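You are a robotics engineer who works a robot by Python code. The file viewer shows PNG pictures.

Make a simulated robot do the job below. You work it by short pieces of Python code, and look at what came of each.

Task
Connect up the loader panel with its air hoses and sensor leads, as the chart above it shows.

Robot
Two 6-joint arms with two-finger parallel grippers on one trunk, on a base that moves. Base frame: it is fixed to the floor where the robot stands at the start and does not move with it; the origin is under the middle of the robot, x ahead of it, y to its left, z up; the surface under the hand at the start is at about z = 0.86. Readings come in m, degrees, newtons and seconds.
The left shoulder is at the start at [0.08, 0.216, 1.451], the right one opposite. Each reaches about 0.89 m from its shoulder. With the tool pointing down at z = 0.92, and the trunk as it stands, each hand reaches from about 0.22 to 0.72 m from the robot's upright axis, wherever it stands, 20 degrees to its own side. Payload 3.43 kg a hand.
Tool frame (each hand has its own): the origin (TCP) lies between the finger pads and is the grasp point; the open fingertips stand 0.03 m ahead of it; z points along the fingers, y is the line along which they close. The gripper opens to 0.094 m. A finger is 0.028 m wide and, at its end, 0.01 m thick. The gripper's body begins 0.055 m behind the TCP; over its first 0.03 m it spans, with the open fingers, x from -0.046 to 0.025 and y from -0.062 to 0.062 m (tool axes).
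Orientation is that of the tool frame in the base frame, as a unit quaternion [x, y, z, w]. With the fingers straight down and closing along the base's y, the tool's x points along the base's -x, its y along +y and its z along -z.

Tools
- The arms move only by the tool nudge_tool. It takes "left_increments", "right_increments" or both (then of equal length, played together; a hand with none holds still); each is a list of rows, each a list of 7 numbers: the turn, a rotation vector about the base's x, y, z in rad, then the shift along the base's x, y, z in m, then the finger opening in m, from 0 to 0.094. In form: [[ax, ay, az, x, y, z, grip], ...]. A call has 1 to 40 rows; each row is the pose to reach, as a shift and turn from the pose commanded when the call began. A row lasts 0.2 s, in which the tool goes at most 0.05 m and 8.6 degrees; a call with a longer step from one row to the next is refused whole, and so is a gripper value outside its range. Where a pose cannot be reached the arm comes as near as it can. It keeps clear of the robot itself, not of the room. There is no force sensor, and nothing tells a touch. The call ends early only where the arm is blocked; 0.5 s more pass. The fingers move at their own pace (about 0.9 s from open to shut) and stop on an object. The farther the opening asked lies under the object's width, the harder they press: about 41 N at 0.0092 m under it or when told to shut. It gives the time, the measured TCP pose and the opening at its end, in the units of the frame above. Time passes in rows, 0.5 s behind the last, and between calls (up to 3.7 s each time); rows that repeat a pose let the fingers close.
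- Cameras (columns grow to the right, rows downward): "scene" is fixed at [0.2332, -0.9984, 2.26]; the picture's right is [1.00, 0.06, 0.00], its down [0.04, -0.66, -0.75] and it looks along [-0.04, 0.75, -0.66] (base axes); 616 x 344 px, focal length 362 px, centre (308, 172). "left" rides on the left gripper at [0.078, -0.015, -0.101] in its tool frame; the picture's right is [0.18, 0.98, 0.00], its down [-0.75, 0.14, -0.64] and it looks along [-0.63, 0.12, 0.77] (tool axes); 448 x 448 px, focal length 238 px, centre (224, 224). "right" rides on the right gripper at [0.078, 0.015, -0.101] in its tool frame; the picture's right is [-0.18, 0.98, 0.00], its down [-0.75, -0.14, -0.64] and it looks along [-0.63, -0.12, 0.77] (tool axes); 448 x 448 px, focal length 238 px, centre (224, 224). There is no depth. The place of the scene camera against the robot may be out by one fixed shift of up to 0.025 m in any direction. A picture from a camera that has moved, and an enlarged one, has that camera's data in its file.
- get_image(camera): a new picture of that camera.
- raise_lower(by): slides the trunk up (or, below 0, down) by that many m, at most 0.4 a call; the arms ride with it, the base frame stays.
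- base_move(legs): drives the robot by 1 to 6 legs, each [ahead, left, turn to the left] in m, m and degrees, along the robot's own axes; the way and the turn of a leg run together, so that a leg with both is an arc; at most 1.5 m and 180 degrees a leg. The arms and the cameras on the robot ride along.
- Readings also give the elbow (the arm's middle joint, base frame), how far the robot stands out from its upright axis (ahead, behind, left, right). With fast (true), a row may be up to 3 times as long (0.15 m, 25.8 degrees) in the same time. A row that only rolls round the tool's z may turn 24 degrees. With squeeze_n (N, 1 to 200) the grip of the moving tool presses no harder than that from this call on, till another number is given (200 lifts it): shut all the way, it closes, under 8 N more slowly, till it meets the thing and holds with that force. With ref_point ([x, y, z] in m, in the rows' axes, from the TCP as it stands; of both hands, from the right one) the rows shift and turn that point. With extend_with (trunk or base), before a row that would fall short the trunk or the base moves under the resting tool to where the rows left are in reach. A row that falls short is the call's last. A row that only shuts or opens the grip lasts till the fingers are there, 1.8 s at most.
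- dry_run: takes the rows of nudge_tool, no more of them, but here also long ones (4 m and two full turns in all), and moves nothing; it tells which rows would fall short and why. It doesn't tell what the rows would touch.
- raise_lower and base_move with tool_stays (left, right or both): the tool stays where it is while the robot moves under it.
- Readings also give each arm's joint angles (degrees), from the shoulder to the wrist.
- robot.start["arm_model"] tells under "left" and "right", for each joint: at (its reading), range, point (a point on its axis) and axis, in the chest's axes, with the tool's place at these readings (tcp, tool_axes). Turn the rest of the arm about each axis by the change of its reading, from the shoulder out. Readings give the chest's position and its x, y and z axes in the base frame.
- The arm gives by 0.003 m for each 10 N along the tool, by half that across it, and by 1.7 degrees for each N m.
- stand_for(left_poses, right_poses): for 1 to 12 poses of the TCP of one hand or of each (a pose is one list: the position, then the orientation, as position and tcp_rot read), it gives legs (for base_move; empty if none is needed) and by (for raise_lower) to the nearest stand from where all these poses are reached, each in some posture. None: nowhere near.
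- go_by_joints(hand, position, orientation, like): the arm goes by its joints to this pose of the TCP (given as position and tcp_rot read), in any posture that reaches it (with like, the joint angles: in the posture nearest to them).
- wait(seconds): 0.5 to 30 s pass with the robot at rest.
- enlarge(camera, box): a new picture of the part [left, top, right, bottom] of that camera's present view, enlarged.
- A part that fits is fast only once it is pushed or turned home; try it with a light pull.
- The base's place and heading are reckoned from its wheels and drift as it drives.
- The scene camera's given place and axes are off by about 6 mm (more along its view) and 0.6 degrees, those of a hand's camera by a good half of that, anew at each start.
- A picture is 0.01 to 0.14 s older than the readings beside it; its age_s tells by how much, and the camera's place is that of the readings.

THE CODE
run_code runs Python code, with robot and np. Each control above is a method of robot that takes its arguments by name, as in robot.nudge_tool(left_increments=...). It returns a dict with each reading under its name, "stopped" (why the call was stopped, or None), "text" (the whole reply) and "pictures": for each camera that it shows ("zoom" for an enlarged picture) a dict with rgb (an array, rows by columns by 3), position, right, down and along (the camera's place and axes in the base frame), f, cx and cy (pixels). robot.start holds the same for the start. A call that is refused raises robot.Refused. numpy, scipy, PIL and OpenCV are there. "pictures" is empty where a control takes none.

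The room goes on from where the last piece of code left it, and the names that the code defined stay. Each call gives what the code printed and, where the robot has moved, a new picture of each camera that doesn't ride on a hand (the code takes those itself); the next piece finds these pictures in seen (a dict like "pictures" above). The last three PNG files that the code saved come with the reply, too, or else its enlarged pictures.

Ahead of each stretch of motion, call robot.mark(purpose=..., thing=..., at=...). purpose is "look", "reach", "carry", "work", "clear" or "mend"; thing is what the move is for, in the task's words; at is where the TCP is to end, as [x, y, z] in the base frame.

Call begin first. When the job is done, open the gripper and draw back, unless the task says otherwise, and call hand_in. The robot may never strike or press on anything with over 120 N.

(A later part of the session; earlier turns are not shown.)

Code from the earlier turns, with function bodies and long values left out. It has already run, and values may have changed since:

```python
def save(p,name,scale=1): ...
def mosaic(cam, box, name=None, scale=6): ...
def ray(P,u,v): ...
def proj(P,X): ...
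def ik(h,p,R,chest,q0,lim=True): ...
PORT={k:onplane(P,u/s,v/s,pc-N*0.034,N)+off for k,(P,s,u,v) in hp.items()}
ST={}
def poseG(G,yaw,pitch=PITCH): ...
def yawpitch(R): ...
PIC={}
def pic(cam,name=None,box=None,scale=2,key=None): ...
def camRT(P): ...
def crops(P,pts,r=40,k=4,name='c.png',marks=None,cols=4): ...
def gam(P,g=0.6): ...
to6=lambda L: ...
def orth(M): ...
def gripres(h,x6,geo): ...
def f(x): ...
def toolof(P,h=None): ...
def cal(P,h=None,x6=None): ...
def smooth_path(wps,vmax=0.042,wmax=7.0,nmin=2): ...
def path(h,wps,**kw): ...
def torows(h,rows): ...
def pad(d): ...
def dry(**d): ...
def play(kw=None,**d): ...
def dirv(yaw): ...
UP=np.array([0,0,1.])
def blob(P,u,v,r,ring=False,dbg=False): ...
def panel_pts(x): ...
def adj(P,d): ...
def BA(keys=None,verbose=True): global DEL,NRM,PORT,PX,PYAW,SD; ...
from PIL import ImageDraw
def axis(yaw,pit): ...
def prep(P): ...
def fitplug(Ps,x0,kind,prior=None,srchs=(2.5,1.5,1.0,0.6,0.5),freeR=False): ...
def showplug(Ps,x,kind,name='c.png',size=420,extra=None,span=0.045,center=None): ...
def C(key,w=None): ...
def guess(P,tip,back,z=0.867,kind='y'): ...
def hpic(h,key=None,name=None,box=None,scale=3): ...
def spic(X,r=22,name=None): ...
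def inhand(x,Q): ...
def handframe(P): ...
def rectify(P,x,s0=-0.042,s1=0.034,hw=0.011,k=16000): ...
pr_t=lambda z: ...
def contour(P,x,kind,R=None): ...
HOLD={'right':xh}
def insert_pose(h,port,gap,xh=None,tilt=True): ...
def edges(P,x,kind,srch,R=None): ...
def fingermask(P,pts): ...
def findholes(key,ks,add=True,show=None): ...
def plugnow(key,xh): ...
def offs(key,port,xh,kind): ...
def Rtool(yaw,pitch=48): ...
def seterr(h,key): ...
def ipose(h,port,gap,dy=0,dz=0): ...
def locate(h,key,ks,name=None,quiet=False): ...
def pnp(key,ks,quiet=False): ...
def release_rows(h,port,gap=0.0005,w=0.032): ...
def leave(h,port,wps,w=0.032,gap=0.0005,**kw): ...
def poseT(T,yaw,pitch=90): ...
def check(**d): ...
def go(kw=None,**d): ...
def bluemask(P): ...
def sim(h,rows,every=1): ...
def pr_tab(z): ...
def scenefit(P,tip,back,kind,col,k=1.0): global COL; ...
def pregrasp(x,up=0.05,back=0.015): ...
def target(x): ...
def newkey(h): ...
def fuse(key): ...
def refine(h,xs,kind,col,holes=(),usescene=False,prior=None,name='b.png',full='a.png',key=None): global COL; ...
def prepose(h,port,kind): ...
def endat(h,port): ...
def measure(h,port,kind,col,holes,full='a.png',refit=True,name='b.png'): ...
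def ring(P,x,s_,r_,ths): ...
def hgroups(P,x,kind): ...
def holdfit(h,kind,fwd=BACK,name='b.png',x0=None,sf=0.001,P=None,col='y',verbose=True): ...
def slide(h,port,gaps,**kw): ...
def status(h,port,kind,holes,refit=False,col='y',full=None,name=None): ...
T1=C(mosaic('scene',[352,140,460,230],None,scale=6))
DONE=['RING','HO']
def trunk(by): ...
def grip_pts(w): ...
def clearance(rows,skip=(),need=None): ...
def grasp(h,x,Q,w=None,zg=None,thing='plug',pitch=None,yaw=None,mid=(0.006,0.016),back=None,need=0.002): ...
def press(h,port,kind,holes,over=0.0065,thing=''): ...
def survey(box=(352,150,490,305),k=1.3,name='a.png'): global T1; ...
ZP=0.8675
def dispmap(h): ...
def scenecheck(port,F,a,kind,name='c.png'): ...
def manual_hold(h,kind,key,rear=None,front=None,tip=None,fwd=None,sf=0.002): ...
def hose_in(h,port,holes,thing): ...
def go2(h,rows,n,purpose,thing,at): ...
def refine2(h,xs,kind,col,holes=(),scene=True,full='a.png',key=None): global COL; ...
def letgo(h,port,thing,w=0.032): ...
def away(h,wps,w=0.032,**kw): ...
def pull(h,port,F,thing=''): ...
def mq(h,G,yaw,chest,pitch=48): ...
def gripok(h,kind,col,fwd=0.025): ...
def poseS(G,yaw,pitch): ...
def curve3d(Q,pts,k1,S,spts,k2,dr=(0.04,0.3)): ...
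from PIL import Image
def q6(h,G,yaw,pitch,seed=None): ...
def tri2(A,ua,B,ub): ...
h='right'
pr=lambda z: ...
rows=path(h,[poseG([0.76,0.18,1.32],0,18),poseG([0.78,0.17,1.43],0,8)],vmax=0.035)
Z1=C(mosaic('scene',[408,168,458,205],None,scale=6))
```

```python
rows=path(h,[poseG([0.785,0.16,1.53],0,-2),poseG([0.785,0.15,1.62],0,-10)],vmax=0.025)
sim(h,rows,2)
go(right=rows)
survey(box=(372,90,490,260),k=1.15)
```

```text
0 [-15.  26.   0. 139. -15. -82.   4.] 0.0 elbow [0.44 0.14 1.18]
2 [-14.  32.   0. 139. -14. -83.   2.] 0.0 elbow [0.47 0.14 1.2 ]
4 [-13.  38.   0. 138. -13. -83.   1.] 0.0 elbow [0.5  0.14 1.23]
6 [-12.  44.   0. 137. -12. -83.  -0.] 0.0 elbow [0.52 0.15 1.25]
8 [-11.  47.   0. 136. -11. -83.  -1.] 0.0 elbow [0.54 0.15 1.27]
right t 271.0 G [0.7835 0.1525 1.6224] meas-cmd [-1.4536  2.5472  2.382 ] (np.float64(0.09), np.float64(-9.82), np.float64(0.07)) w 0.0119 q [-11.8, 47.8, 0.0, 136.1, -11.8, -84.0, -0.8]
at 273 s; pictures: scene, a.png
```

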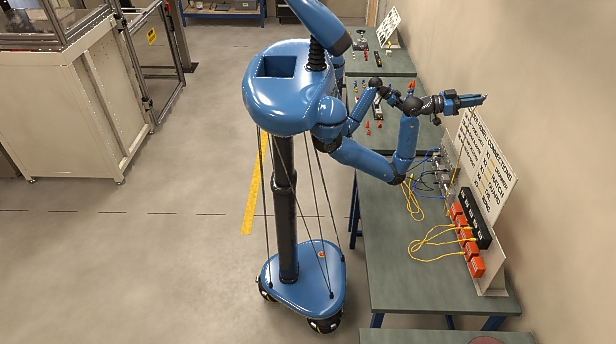

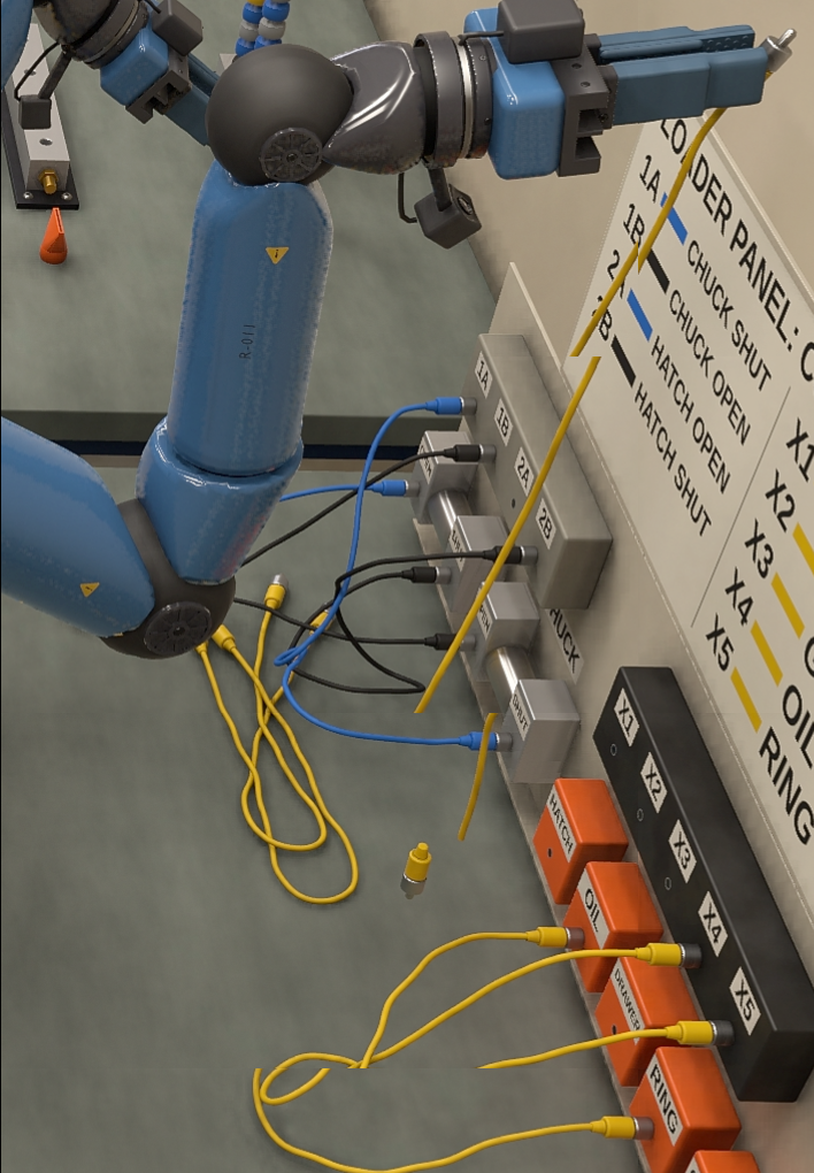

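```python
T=survey(box=(400,190,480,240),k=2)
rgb=T['rgb'].astype(int)
for uv in [(415/1.15+372*6-400*6,880/1.15+90*6-190*6)]:
    o,d=ray(T,*uv);t=(0.15-o[1])/d[1];print(o+t*d)
rows=path(h,[poseG([0.70,0.27,1.62],18,-8),poseG([0.655,0.41,1.58],40,-2),poseG([0.645,0.41,1.50],40,4),poseG([0.635,0.29,1.36],28,14),poseG([0.66,0.19,1.22],10,28),poseG([0.72,0.19,1.08],3,42),poseG([0.78,0.235,0.96],2,52)],vmax=0.035)
sim(h,rows,3);print(len(rows))
try: check(right=rows)
except Exception as e: print(e)
```

```text
[0.7585 0.15   1.0117]
0 [-13.  47.   0. 138. -11. -85.  -1.] 0.0 elbow [0.54 0.15 1.27]
3 [-23.  49.   0. 145.  -8. -95.  -2.] 0.0 elbow [0.52 0.21 1.28]
6 [-35.  49.   0. 143.  -6. -96.  -2.] 0.0 elbow [0.5  0.26 1.28]
9 [-38.  40.   0. 143.   2. -94.   0.] 0.0 elbow [0.46 0.25 1.24]
12 [-39.  25.   0. 147.  -3. -90.   1.] 0.007 elbow [0.4  0.21 1.18]
13 [-36.  21.   0. 147.  -3. -88.   1.] 0.022 elbow [0.39 0.19 1.17]
14 [-33.  17.   0. 147.  -2. -86.   1.] 0.035 elbow [0.37 0.17 1.15]
15 [-29.  11.   0. 147.   0. -81.   0.] 0.044 elbow [0.35 0.14 1.14]
16 [-27.   5.   0. 147.  -0. -75.   0.] 0.046 elbow [0.31 0.12 1.13]
17 [-24.   0.   0. 147.  -1. -73.   1.] 0.044 elbow [0.29 0.1  1.13]
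18 [-21.  -4.   0. 147.  -1. -72.   1.] 0.038 elbow [0.27 0.09 1.13]
19 [-18.  -6.   0. 147.  -2. -73.   2.] 0.027 elbow [0.25 0.09 1.13]
20 [-17.  -8.   0. 147.  -5. -75.   3.] 0.009 elbow [0.24 0.08 1.13]
21 [-18.  -9.   0. 144.  -8. -75.   6.] 0.0 elbow [0.23 0.08 1.13]
24 [-17.  -5.   0. 126. -10. -72.  12.] 0.0 elbow [0.26 0.09 1.13]
27 [-18.   2.   0. 105. -11. -66.  16.] 0.0 elbow [0.3  0.1  1.13]
30 [-20.  10.   0.  88. -12. -62.  20.] 0.0 elbow [0.35 0.12 1.14]
31
right hand would fall short: row 13, 14, 15, 16, 17, 18, 19, 20, 21, 22, 23, 24 (row 13: joint 3 at its end (1 is at the shoulder); short by 0.019 m and 2.0 degrees; another posture of the arm reaches the last pose; with extend_with the robot looks for a place from which the rows are in reach)
at 278 s; pictures: scene, a.png
```

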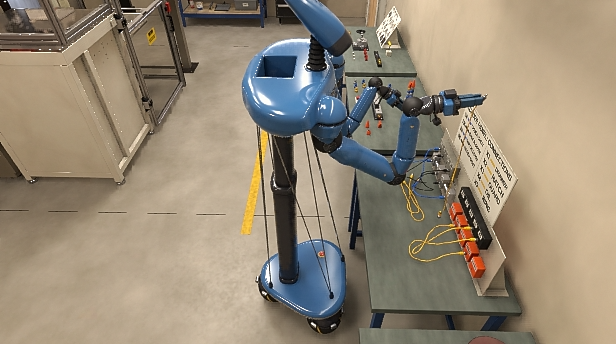

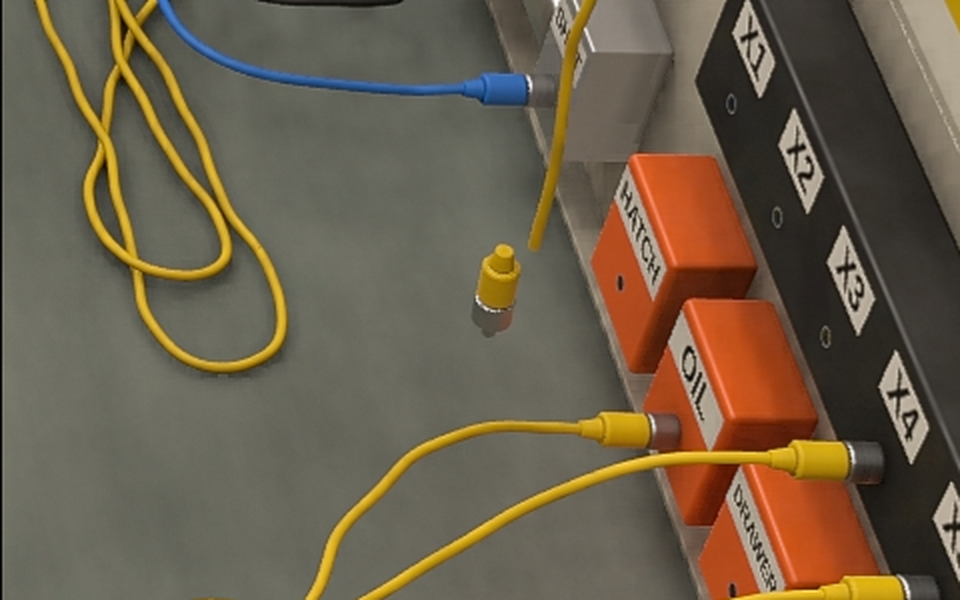

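```python
def qq(h,G,yaw,pitch,ch=None):
    p,R=poseG(G,yaw,pitch);q,e=ik(h,p,R,np.array(ST['chest position']) if ch is None else ch,[0,15,0,120,20,-90,-yaw*0.6]);return (int(q[3]),int(q[5])) if e<1e-3 else -round(e*1000)
for G_ in ([0.645,0.42,1.50],[0.64,0.36,1.42],[0.635,0.29,1.34],[0.645,0.22,1.26],[0.68,0.19,1.18]):
    print(G_)
    for yaw in (20,40,55,70):
        print('  ',yaw,[qq('right',G_,yaw,p_) for p_ in (-10,5,20,35)])
```

```text
[0.645, 0.42, 1.5]
   20 [(138, -66), (138, -90), (133, -110), -34]
   40 [(143, -66), (143, -92), (137, -114), -42]
   55 [(140, -66), (140, -91), (135, -112), -37]
   70 [(133, -67), (133, -88), (129, -107), -27]
[0.64, 0.36, 1.42]
   20 [(144, -54), -4, (145, -105), -26]
   40 [(146, -50), -17, -5, -29]
   55 [(143, -56), (145, -81), (144, -105), -24]
   70 [(135, -65), (137, -84), (136, -103), -18]
[0.635, 0.29, 1.34]
   20 [(145, -33), -23, -34, -15]
   40 [(144, -38), -18, -27, -11]
   55 [(138, -55), (144, -73), (146, -95), -4]
   70 [(130, -70), (135, -83), (137, -99), -6]
[0.645, 0.22, 1.26]
   20 [(136, -11), (145, -39), -20, -18]
   40 [(133, -44), (141, -58), (146, -79), (146, -102)]
   55 [(126, -65), (134, -75), (139, -89), (140, -107)]
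   70 [(117, -81), (124, -88), (129, -99), (132, -112)]
[0.68, 0.19, 1.18]
   20 [(120, -13), (130, -27), (137, -53), (139, -79)]
   40 [(115, -49), (125, -55), (131, -69), (134, -87)]
   55 [(108, -69), (117, -74), (124, -83), (127, -96)]
   70 [(98, -86), (107, -89), (114, -96), (119, -105)]
at 278 s; pictures: none, as the robot has not moved
```

```python
pp=prepose(h,'HATCH','y')
r1=path(h,[poseG([0.705,0.27,1.62],25,-8),poseG([0.66,0.41,1.56],50,-4),poseG([0.652,0.425,1.485],56,2),poseG([0.647,0.36,1.41],60,5),poseG([0.642,0.28,1.32],58,8),poseG([0.652,0.21,1.22],48,18),poseG([0.69,0.19,1.11],25,36),poseG([0.76,0.228,0.985],5,50),pp],vmax=0.034)
sim(h,r1,4);print(len(r1));clearance(r1,need=0.008)
go(right=r1)
survey(box=(372,160,480,270),k=1.5)
```

```text
0 [-12.  47.   0. 138.  -9. -85.  -1.] 0.0 elbow [0.54 0.15 1.27]
4 [-21.  49.   0. 144.   7. -96.   2.] 0.0 elbow [0.53 0.19 1.28]
8 [-29.  40.   0. 140.  21. -86.   0.] 0.0 elbow [0.48 0.22 1.24]
12 [-21.  22.   0. 141.  38. -81. -10.] 0.0 elbow [0.41 0.15 1.17]
16 [ -3.   5.   0. 142.  57. -78. -27.] 0.0 elbow [0.32 0.09 1.13]
20 [  9.  -7.   0. 137.  55. -79. -41.] 0.0 elbow [0.25 0.09 1.13]
24 [ -4.  -9.   0. 130.  21. -69. -21.] 0.0 elbow [0.23 0.09 1.13]
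28 [-17.   1.   0. 105.  -6. -64.   9.] 0.0 elbow [0.3  0.1  1.13]
32 [-20.  21.   0.  68. -13. -54.  22.] 0.0 elbow [0.41 0.14 1.17]
33 [-20.  23.   0.  63. -13. -53.  23.] 0.0 elbow [0.42 0.15 1.17]
34
clearance (0.0283, 'HATCHblk', 33, array([-0.014 , -0.0165,  0.0295]))
right t 289.7 G [0.8446 0.2618 0.927 ] meas-cmd [0.7136 1.5396 0.8678] (np.float64(1.99), np.float64(53.89), np.float64(0.19)) w 0.0119 q [-19.9, 23.4, 0.0, 63.7, -13.0, -53.1, 22.8]
at 290 s; pictures: scene, a.png
```

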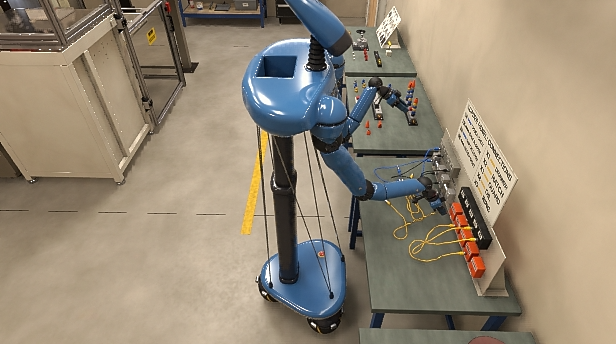

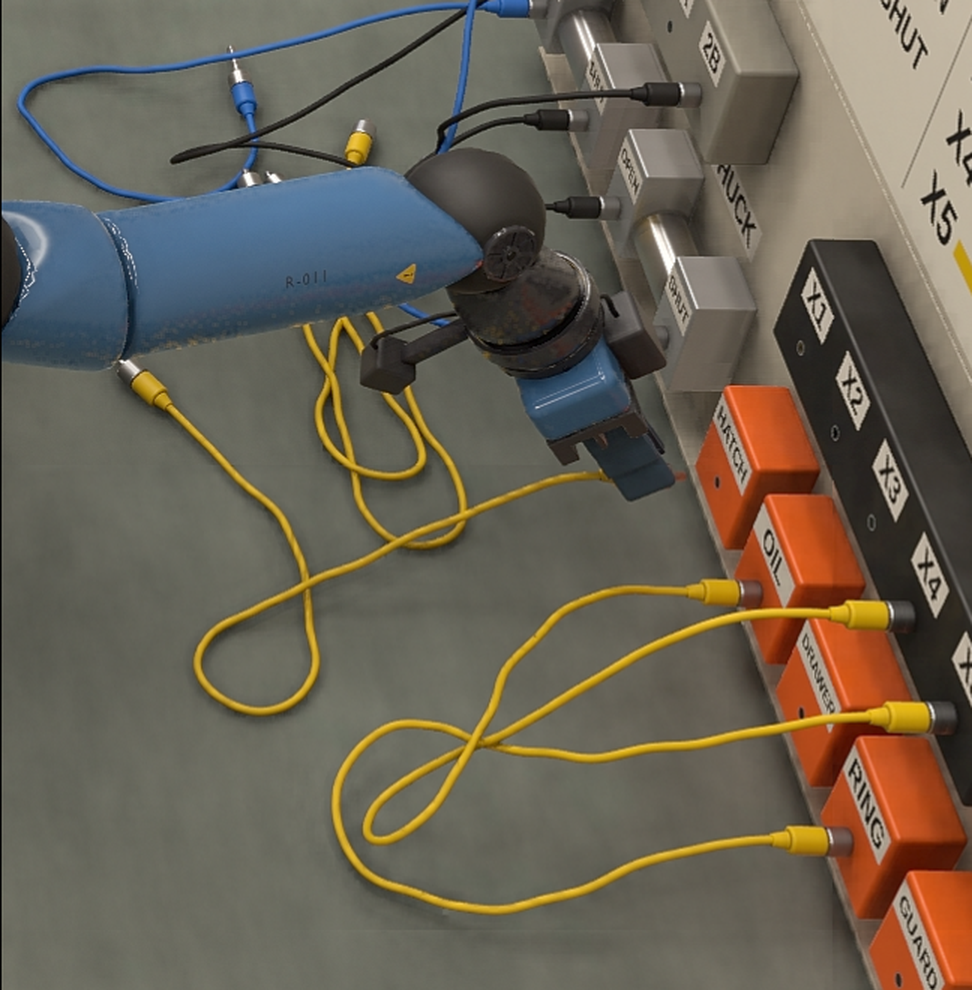

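```python
holes=['HATCH','DRAWER','X1','X2','X3']
key=measure(h,'HATCH','y','y',holes)
F,a,T=offs(key,'HATCH',HOLD[h],'y');scenecheck('HATCH',F,a,'y')
```

```text
HATCH [637.4 628.5] size [ 3.1 15.2] REJECT
  DRAWER [125.1 714.3] size [6.7 6.6] ok
 del [ 0.2  0.3 -0.4 -0.5 -0.3 -0.6] res 0.13
in hand [24.54 -0.29  1.33] [-0.31  5.5 ] score 11.7 of 16
collar [-25.04   7.25  -3.28] tip [-15.35   7.21  -3.35] axis deg [-0.26 -0.38]
err [0.1551 1.2433 2.3001] [0.1538 0.1196 0.0365]
collar [-25.04   7.25  -3.28] tip [-15.35   7.21  -3.35] axis deg [-0.26 -0.38]
tip drawn at 361 214
at 290 s; pictures: b.png, a.png, c.png
```

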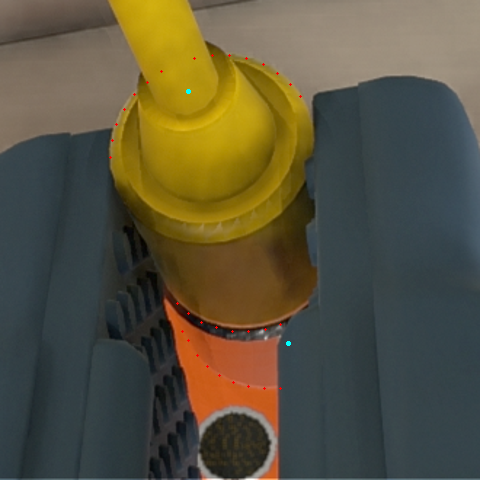

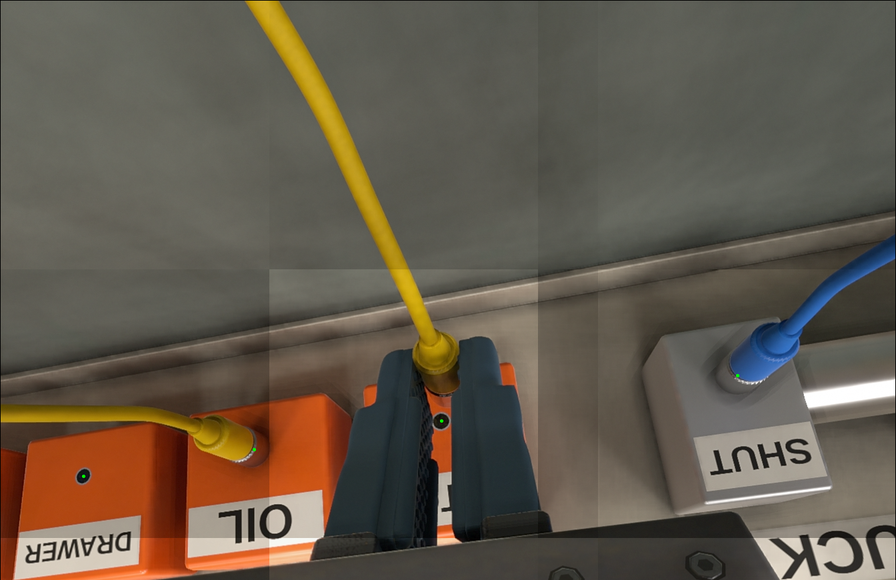

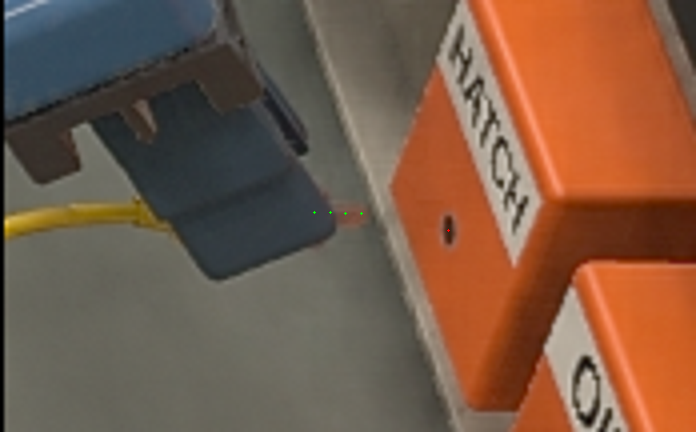

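```python
def holecheck(key,port,name='b.png',r=22):
    Q=C(key);u,v=proj(Q,PORT[port]);im=Image.fromarray(Q['rgb']).crop((int(u)-r,int(v)-r,int(u)+r,int(v)+r)).resize((r*24,r*24),Image.BICUBIC);d=ImageDraw.Draw(im)
    Uv=np.cross(UP,NRM)
    for t in np.linspace(0,2*np.pi,24,endpoint=False):
        a,b=proj(Q,PORT[port]+0.0029*(np.cos(t)*Uv+np.sin(t)*UP));a=(a-int(u)+r)*12;b=(b-int(v)+r)*12;d.ellipse([a-2,b-2,a+2,b+2],fill=(0,255,0))
    im.save(name)
holecheck(key,'HATCH')
```

```text
at 290 s; pictures: b.png
```

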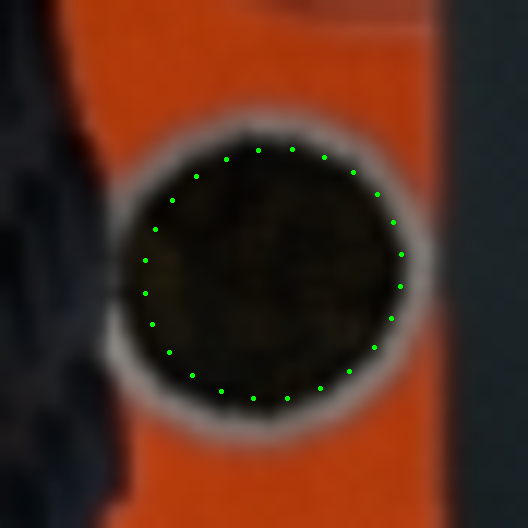

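```python
F,a,T=press(h,'HATCH','y',holes,thing='yellow sensor lead')
scenecheck('HATCH',F,a,'y')
P=hpic(h,box=[187,147,261,221],scale=6);showplug([handframe(P)],HOLD[h],'y','b.png',size=480,span=0.017,center=np.array([0.005,0,0.002]))
```

```text
right t 291.6 G [0.8679 0.2556 0.93  ] meas-cmd [-7.7988  1.5545  0.8019] (np.float64(1.92), np.float64(54.26), np.float64(-0.38)) w 0.0119 q [-18.3, 28.6, 0.0, 55.8, -12.5, -50.8, 21.2]
collar [-0.49 -0.86  0.35] tip [ 9.21 -0.89  0.23] axis deg [-0.16 -0.69]
err [-6.7859  0.1687  2.9431] [-0.1626  0.8016  0.0266]
 give mm [-6.9 -1.1  0.6]
tip drawn at 495 234
at 292 s; pictures: scene, c.png, b.png
```

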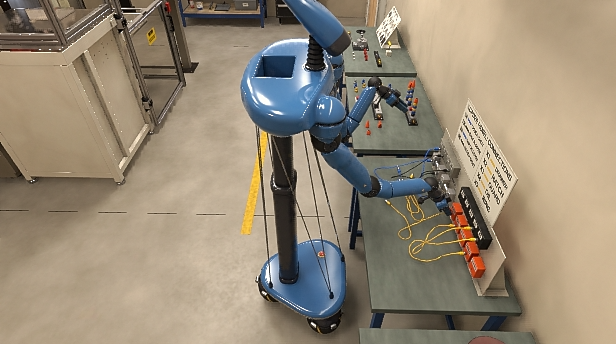

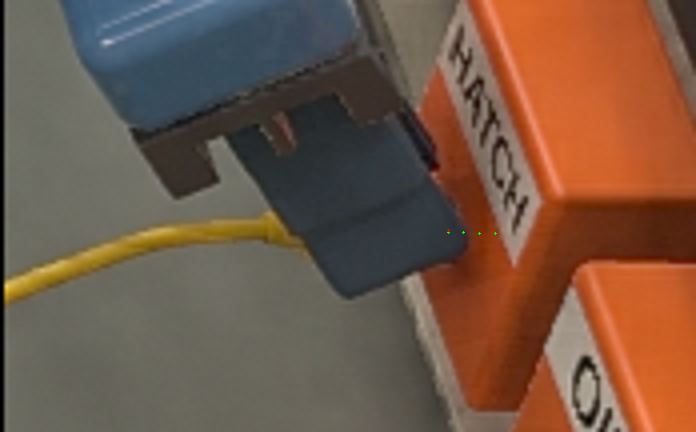

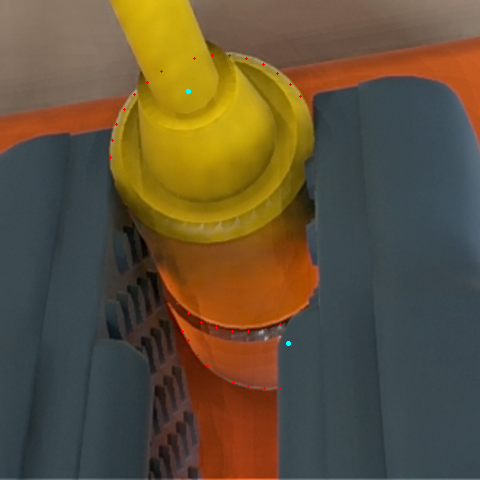

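```python
pull(h,'HATCH',F,'yellow sensor lead');print(DONE)
survey(box=(376,190,436,245),k=2.6)
```

```text
right t 292.2 G [0.8677 0.2557 0.9296] meas-cmd [2.0253 1.985  0.3953] (np.float64(1.99), np.float64(53.5), np.float64(-0.17)) w 0.0119 q [-18.5, 27.1, 0.0, 58.3, -13.0, -50.8, 21.7]
PULL moved mm -0.15
['RING', 'HO', 'X5', 'HS', 'CO', '1B', 'CS', '1A', 'OIL', 'X4', '2B', 'HATCH']
at 292 s; pictures: scene, a.png
```

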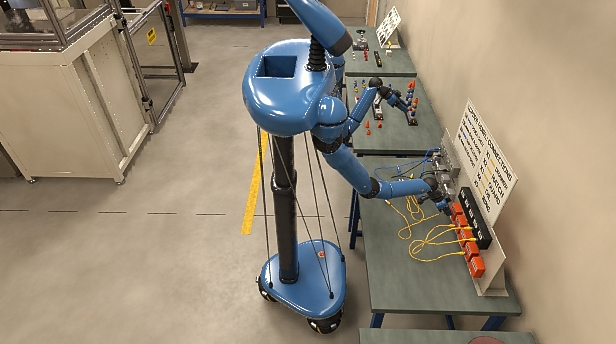

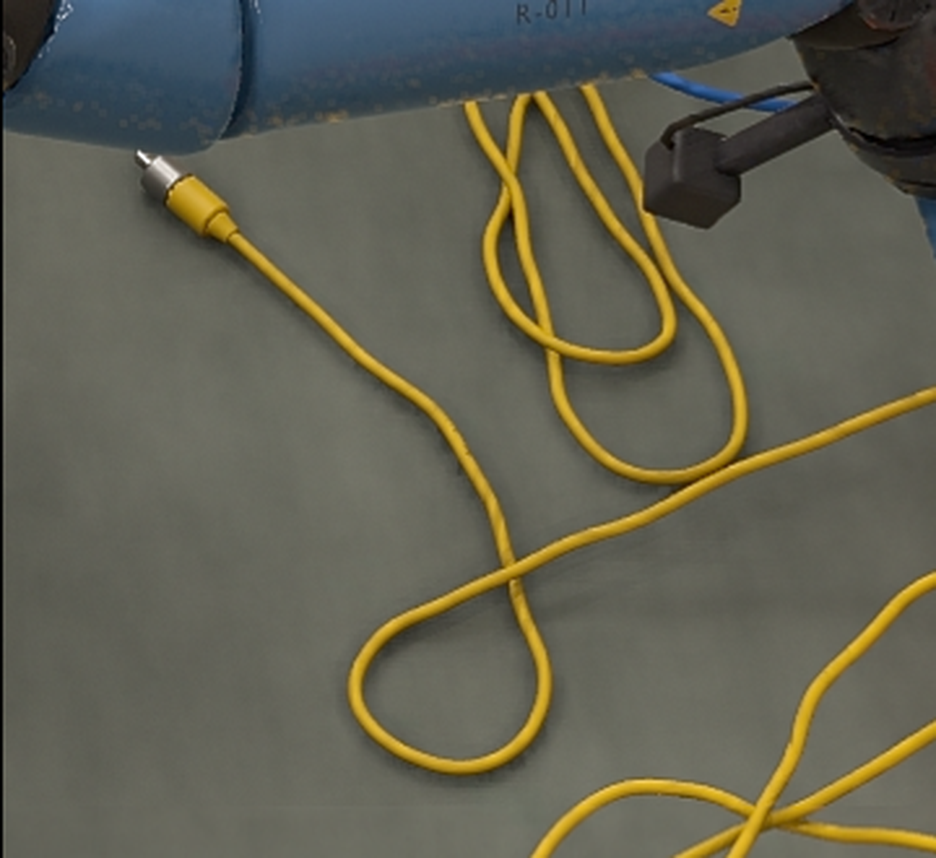

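```python
xs=scenefit(T1,(138,152),(218,222),'y','y',k=2.6)
pg=pregrasp(xs,up=0.04,back=0.012)
rows=away(h,[poseG([0.72,0.29,1.0],30,52),poseG([0.64,0.34,0.96],85,50),(*pg,0.028)])
sim(h,rows,4);clearance(rows[1:]);check(right=rows)
play(right=letgo(h,'HATCH','yellow sensor lead'))
rows=away(h,[poseG([0.72,0.29,1.0],30,52),poseG([0.64,0.34,0.96],85,50),(*pg,0.028)])
robot.mark(purpose='reach',thing='yellow sensor lead (HATCH), second plug',at=target(xs))
go(right=rows)
x,Q=refine2(h,xs,'y','y',scene=False)
survey(box=(376,170,480,260),k=1.4,name='c.png')
```

```text
scene fit [  0.5917   0.3874   0.8675 126.8322   0.    ] [  0.5914   0.3876   0.8675 124.6232  -0.4304   0.007 ]
0 [-19.  24.   0.  66. -12. -55.  21.] 0.0 elbow [0.42 0.15 1.17]
4 [-21.   4.   0. 102.   4. -69.  -6.] 0.0 elbow [0.32 0.11 1.13]
8 [-19.   1.   0. 104.  23. -73. -37.] 0.0 elbow [0.3  0.1  1.13]
12 [-17.   5.   0.  94.  36. -82. -66.] 0.0 elbow [0.32 0.11 1.13]
16 [-17.  13.   0.  77.  41. -92. -92.] 0.0 elbow [0.37 0.12 1.15]
19 [ -19.   19.    0.   63.   40.  -95. -107.] 0.0 elbow [0.4  0.14 1.16]
clearance (0.0389, 'HATCH', 0, array([ 0.    , -0.016 ,  0.0295]))
right t 293.2 G [0.871  0.2547 0.9293] meas-cmd [2.2772 0.9393 0.1091] (np.float64(1.85), np.float64(53.39), np.float64(-0.25)) w 0.0322 q [-18.4, 27.7, 0.0, 57.1, -13.1, -50.1, 21.8]
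right t 297.9 G [0.6122 0.3617 0.9088] meas-cmd [0.0876 4.088  2.017 ] (np.float64(124.43), np.float64(48.12), np.float64(0.22)) w 0.0281 q [-18.7, 19.6, 0.0, 63.4, 40.2, -95.1, -106.2]
tcp-cam [0.4 2.5 0. ]
R052 hand fit [  0.5904   0.387    0.8684 127.2246  -1.4568   0.007 ] moved [-1.  -0.6  0.9]
at 298 s; pictures: scene, a.png, b.png, c.png
```

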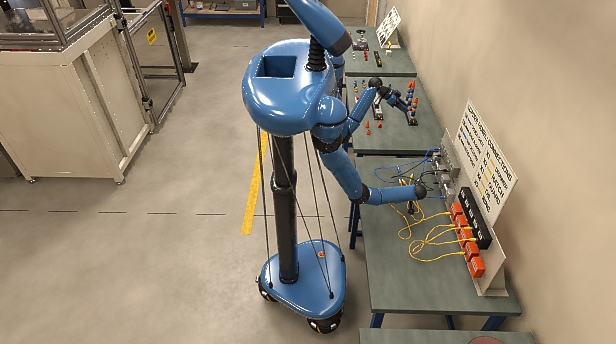

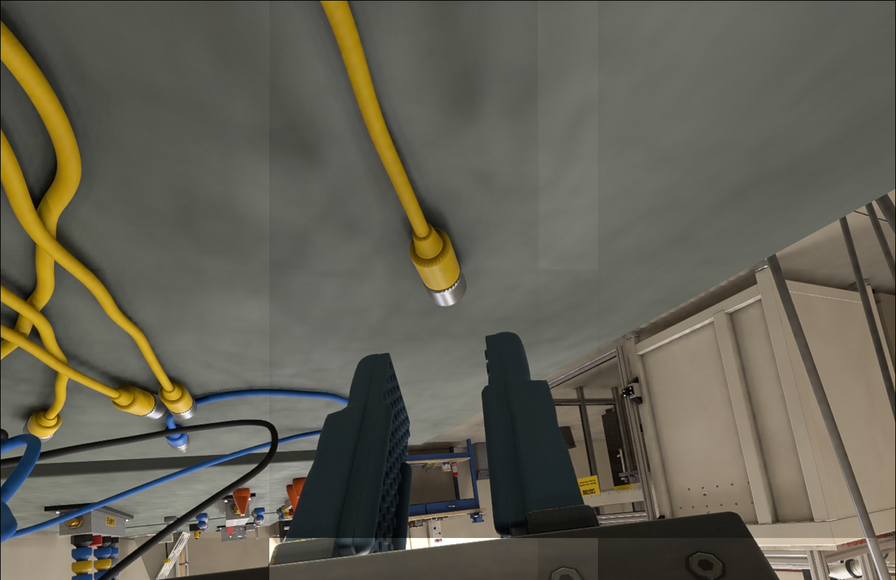

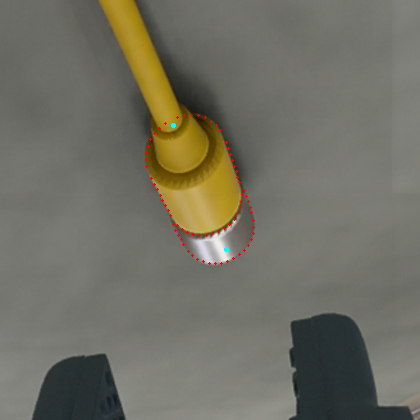

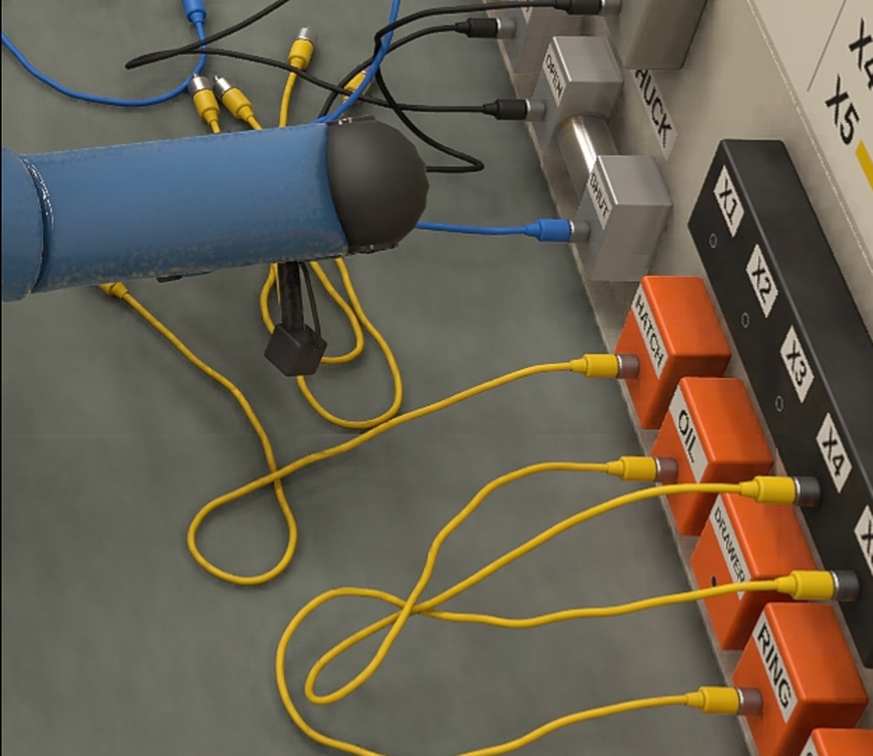

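```python
grasp(h,x,Q,w=0.028,thing='yellow sensor lead (HATCH), second plug',back=0.025)
gripok(h,'y','y')
pp=prepose(h,'X2','y')
rows=path(h,[poseG([0.615,0.355,0.92],115,50),poseG([0.65,0.30,1.0],65,50),poseG([0.72,0.22,1.06],20,48),poseG([0.79,0.18,1.062],3,48),pp],vmax=0.036)
sim(h,rows,4);clearance(rows,need=0.008)
```

```text
clearance (0.1194, 'HATCH', 0, array([ 0.1  , -0.033, -0.125]))
right t 299.7 G [0.6068 0.3657 0.8676] meas-cmd [1.2019 0.6846 2.2642] (np.float64(127.32), np.float64(47.98), np.float64(-0.12)) w 0.0124 q [-19.9, 23.1, 0.0, 50.1, 39.7, -88.6, -113.9]
in hand [25.62  0.03  0.63] [-0.05 -0.08] score 11.2 of 14
0 [ -19.   20.    0.   58.   40.  -91. -109.] 0.0 elbow [0.4  0.14 1.16]
4 [-16.   8.   0.  90.  39. -90. -78.] 0.0 elbow [0.33 0.11 1.14]
8 [-14.   0.   0. 105.  32. -81. -53.] 0.0 elbow [0.29 0.1  1.13]
12 [-14.  -2.   0. 116.  18. -76. -25.] 0.0 elbow [0.27 0.09 1.13]
16 [-13.   3.   0. 113.   0. -74.  -0.] 0.0 elbow [0.31 0.1  1.13]
20 [-10.  17.   0.  94.  -6. -70.   8.] 0.0 elbow [0.39 0.11 1.16]
clearance (0.031, 'up', 20, array([-0.014 , -0.0165,  0.0295]))
at 300 s; pictures: scene, d.png
```

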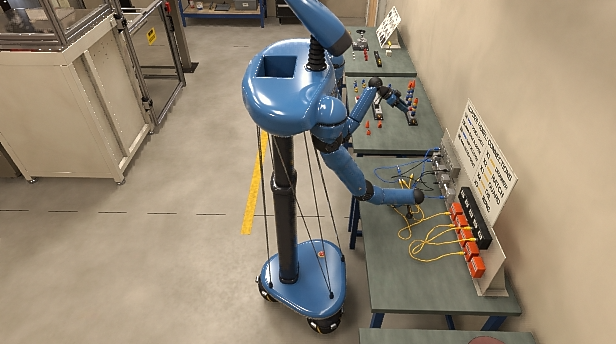

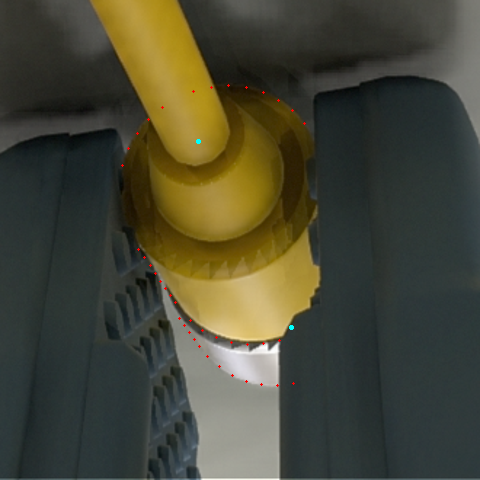

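```python
robot.mark(purpose='carry',thing='yellow sensor lead (HATCH) to X2',at=endat(h,'X2'))
go(right=rows)
holes=['X1','X2','X3','DRAWER','2A']
key=measure(h,'X2','y','y',holes)
F,a,T=offs(key,'X2',HOLD[h],'y');scenecheck('X2',F,a,'y')
```

```text
right t 304.4 G [0.8456 0.1723 1.0607] meas-cmd [0.3543 0.2268 0.9727] (np.float64(1.57), np.float64(48.16), np.float64(0.26)) w 0.0124 q [-10.1, 17.4, 0.0, 94.2, -5.9, -70.2, 8.6]
  X1 [891.  582.4] size [7.8 8.1] ok
  X2 [664.9 614.7] size [ 8.1 10. ] REJECT
  X3 [453.7 651.6] size [8.  7.9] ok
  DRAWER [381.7 232.1] size [6.6 6.7] ok
 del [ 0.   0.7 -0.3 -0.6 -0.3 -1.4] res 0.79
in hand [26.74  0.03  0.26] [0.24 0.19] score 9.1 of 13
collar [-24.29   7.02  -2.87] tip [-14.59   7.04  -2.82] axis deg [0.09 0.25]
err [0.2534 1.1156 2.5072] [ 0.2022  0.0297 -0.1819]
collar [-24.29   7.02  -2.87] tip [-14.59   7.04  -2.82] axis deg [0.09 0.25]
tip drawn at 382 223
at 306 s; pictures: scene, b.png, a.png, c.png
```

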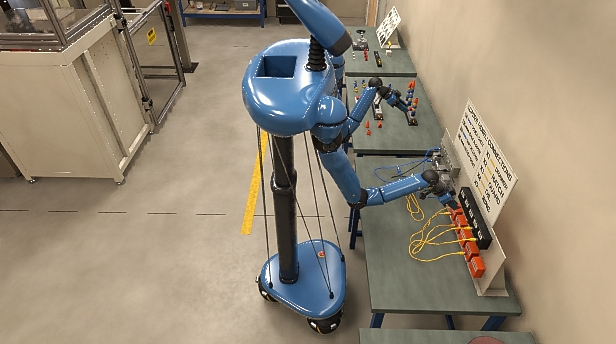

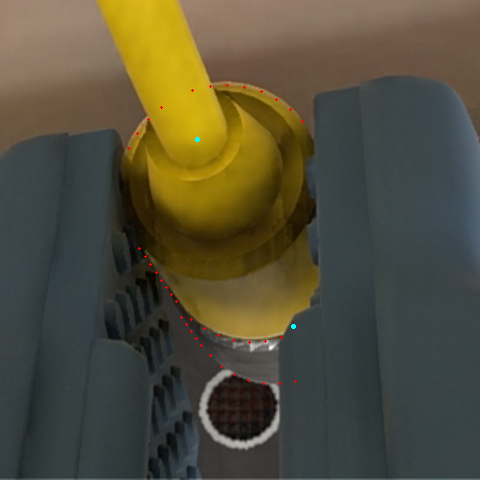

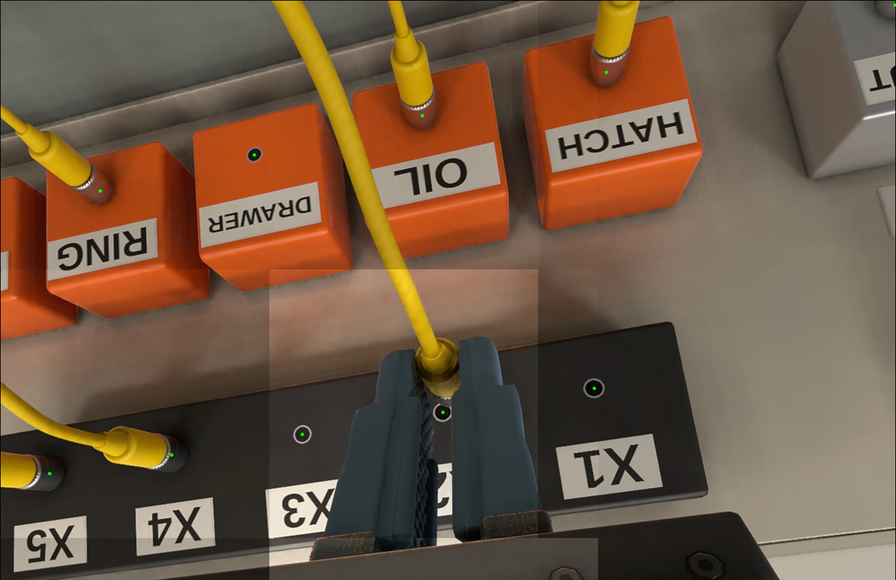

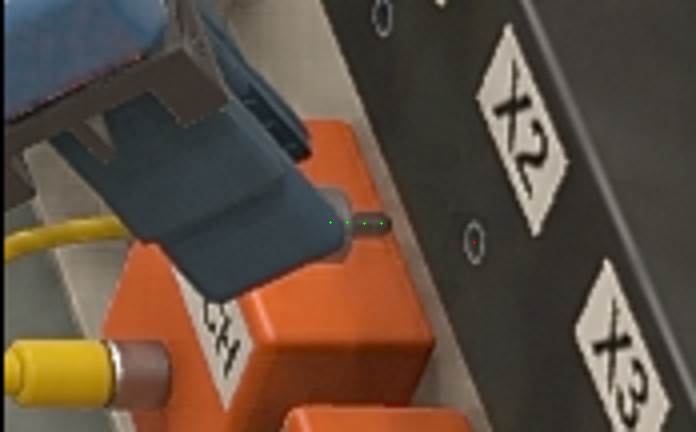

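```python
F,a,T=press(h,'X2','y',holes,thing='yellow sensor lead')
gap=(F-PORT['X2'])@NRM
if gap>-0.0035: pull(h,'X2',F,'yellow sensor lead')
print(DONE)
survey(box=(376,150,470,250),k=1.8)
```

```text
right t 308.1 G [0.8692 0.1675 1.0654] meas-cmd [-7.0224  1.5122  2.6475] (np.float64(1.48), np.float64(49.04), np.float64(-0.31)) w 0.0124 q [-8.9, 22.1, 0.0, 88.0, -5.5, -69.7, 7.4]
collar [-1.53 -0.08  0.34] tip [ 8.17 -0.1   0.23] axis deg [-0.08 -0.67]
err [-7.7752  0.8703  3.1615] [-0.1522  0.6869 -0.38  ]
 give mm [-8.  -0.2  0.7]
right t 308.8 G [0.8694 0.1669 1.0651] meas-cmd [4.1877 1.2212 2.3906] (np.float64(1.62), np.float64(48.17), np.float64(-0.25)) w 0.0124 q [-9.0, 20.8, 0.0, 90.0, -5.6, -69.1, 7.4]
PULL moved mm 0.16
['RING', 'HO', 'X5', 'HS', 'CO', '1B', 'CS', '1A', 'OIL', 'X4', '2B', 'HATCH', 'X2']
at 309 s; pictures: scene, a.png
```

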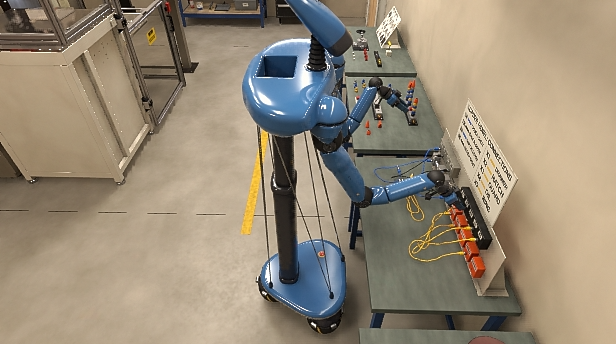

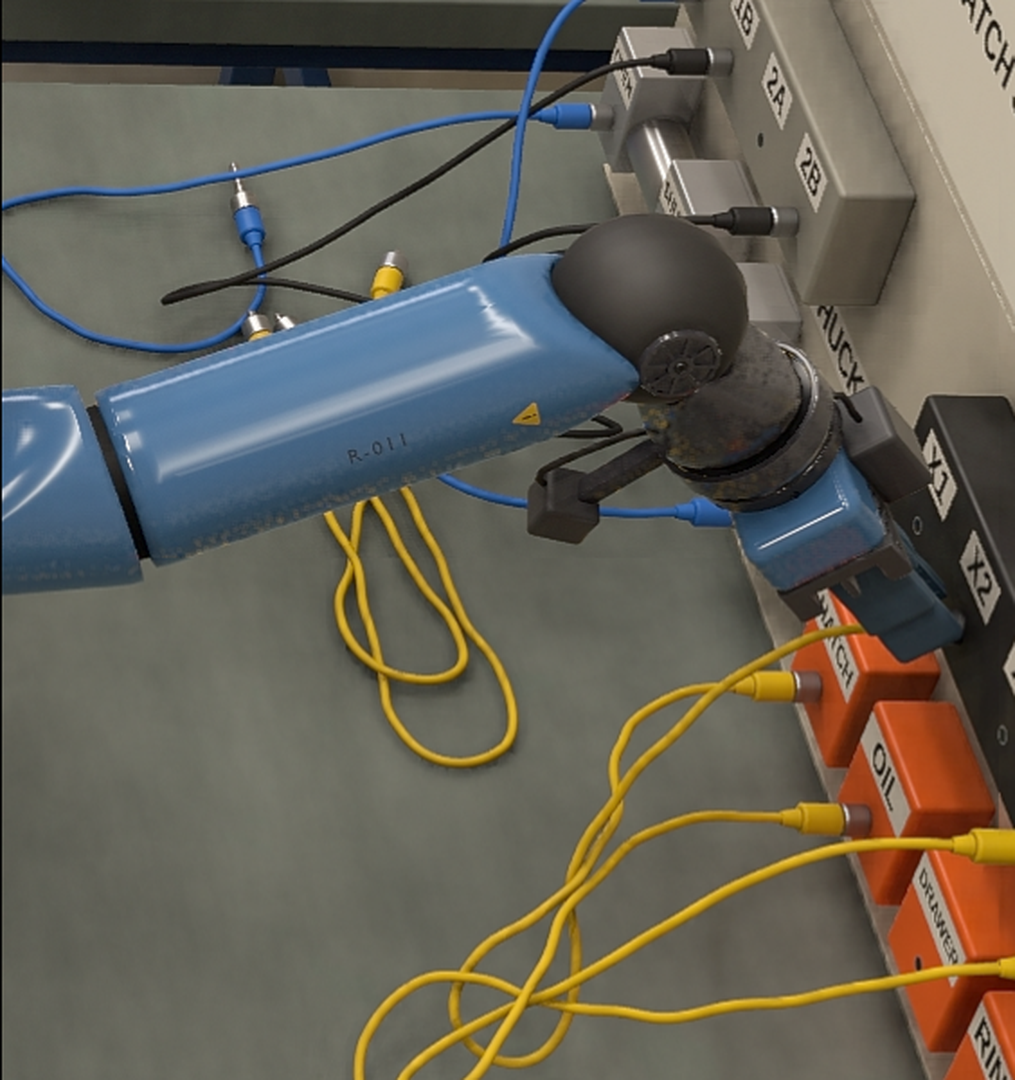

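```python
Qh=C('R052')
h2=[(372,300),(300,285),(250,280),(200,288),(165,300),(210,292),(260,272),(320,245),(400,192),(500,130),(600,70)]
for X,e in curve3d(Qh,[(0,463),(60,447),(130,435),(200,427),(250,423),(272,430),(272,450),(255,475),(200,510),(150,545),(105,575)],1.5,T1,h2,1.8,dr=(0.1,0.45)): print('h2',X.round(3),round(e,1))
Q0=Qh
for nm,F0,yw in (('Y3a',[0.687,0.560,ZP],97),('Y3b',[0.702,0.561,ZP],114),('Y4a',[0.722,0.635,ZP],80)):
    G_=np.array(F0)-dirv(yw)*0.025
    print(nm,[(round(cz,2),qq('right',G_,yw,48,np.array([*ST['chest position'][:2],cz])),qq('right',G_+UP*0.1,yw,48,np.array([*ST['chest position'][:2],cz]))) for cz in (1.489,1.42,1.38,1.34,1.31)])
save(gam(PIC['R052'],0.8),'a.png',1.0)
```

```text
h2 [0.8   0.665 0.877] 10.6
h2 [0.744 0.557 0.89 ] 0.1
h2 [0.719 0.614 0.872] 0.1
h2 [0.677 0.584 0.874] 0.1
h2 [0.647 0.57  0.875] 0.2
h2 [0.635 0.557 0.884] 1.3
h2 [0.638 0.544 0.899] 0.2
h2 [0.65  0.529 0.916] 0.1
h2 [0.678 0.519 0.934] 0.2
h2 [0.702 0.532 0.948] 0.1
h2 [0.723 0.541 0.96 ] 0.2
Y3a [(1.49, -15, (51, -68)), (1.42, (42, -63), (66, -79)), (1.38, (54, -70), (72, -84)), (1.34, (62, -76), (77, -89)), (1.31, (67, -80), (79, -93))]
Y3b [(1.49, -52, -10), (1.42, -22, (38, -82)), (1.38, -7, (48, -88)), (1.34, (31, -78), (55, -93)), (1.31, (41, -83), (59, -97))]
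Y4a [(1.49, -41, (33, -47)), (1.42, -5, (53, -61)), (1.38, (36, -49), (60, -67)), (1.34, (49, -58), (66, -73)), (1.31, (55, -63), (69, -77))]
at 309 s; pictures: a.png
```

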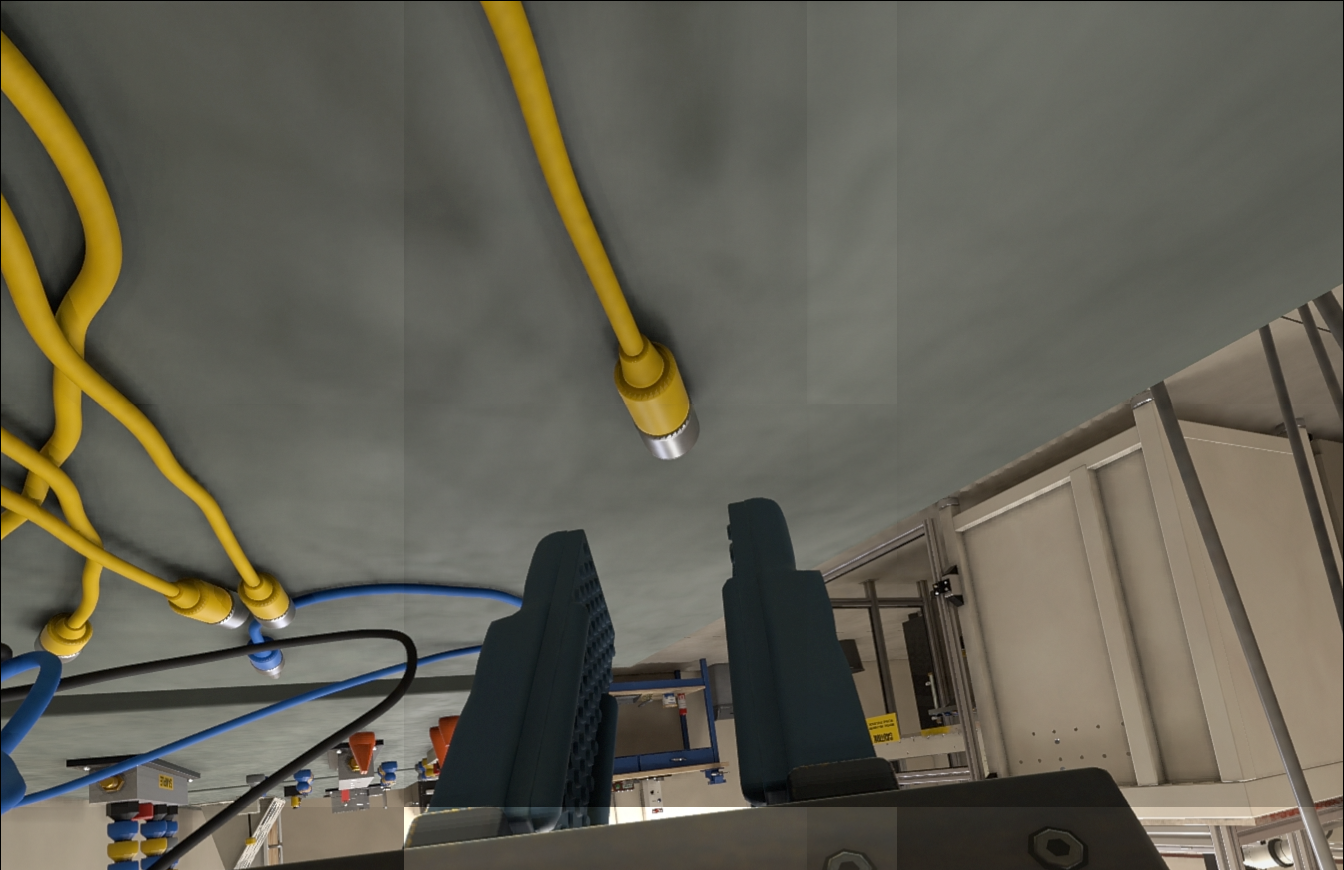

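```python
xa=np.array([0.687,0.560,ZP,97,0]);xb=np.array([0.702,0.561,ZP,114,0])
wps=[poseG([0.73,0.27,1.14],35,45),(*poseG([0.69,0.41,1.13],85,48),0.026)]
rows=away(h,wps);sim(h,rows,3);check(right=rows)
play(right=letgo(h,'X2','yellow sensor lead'))
robot.mark(purpose='reach',thing='next yellow sensor lead, first plug',at=target(xa))
go(right=away(h,wps))
trunk(-0.17)
k=newkey(h);P=hpic(h,k);save(gam(P,0.8),'b.png',2/3)
survey(box=(376,150,470,250),k=1.6)
```

```text
0 [ -9.  19.   0.  95.  -5. -73.   7.] 0.0 elbow [0.41 0.11 1.16]
3 [-11.  11.   0. 115.   6. -83.  -7.] 0.0 elbow [0.36 0.11 1.14]
6 [-15.   9.   0. 120.  16. -87. -18.] 0.0 elbow [0.34 0.11 1.14]
9 [-18.  13.   0. 115.  26. -92. -31.] 0.0 elbow [0.37 0.12 1.15]
12 [-21.  19.   0. 105.  34. -96. -44.] 0.0 elbow [0.4  0.14 1.16]
14 [-23.  22.   0. 100.  37. -98. -49.] 0.0 elbow [0.41 0.15 1.17]
right t 309.8 G [0.869  0.1674 1.0639] meas-cmd [0.7878 1.6798 1.1904] (np.float64(1.98), np.float64(48.17), np.float64(-0.27)) w 0.0324 q [-8.9, 21.3, 0.0, 89.2, -5.2, -69.1, 6.9]
right t 313.3 G [0.6899 0.4122 1.1324] meas-cmd [-0.0628  2.2099  2.4288] (np.float64(84.97), np.float64(48.05), np.float64(0.02)) w 0.0263 q [-22.6, 22.5, 0.0, 100.0, 36.8, -98.0, -49.0]
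left [0.5087 0.2969 1.1187]
right [0.6372 1.8099 3.4288]
[0.1725, 0.3039, 1.3228]
at 316 s; pictures: scene, b.png, a.png
```

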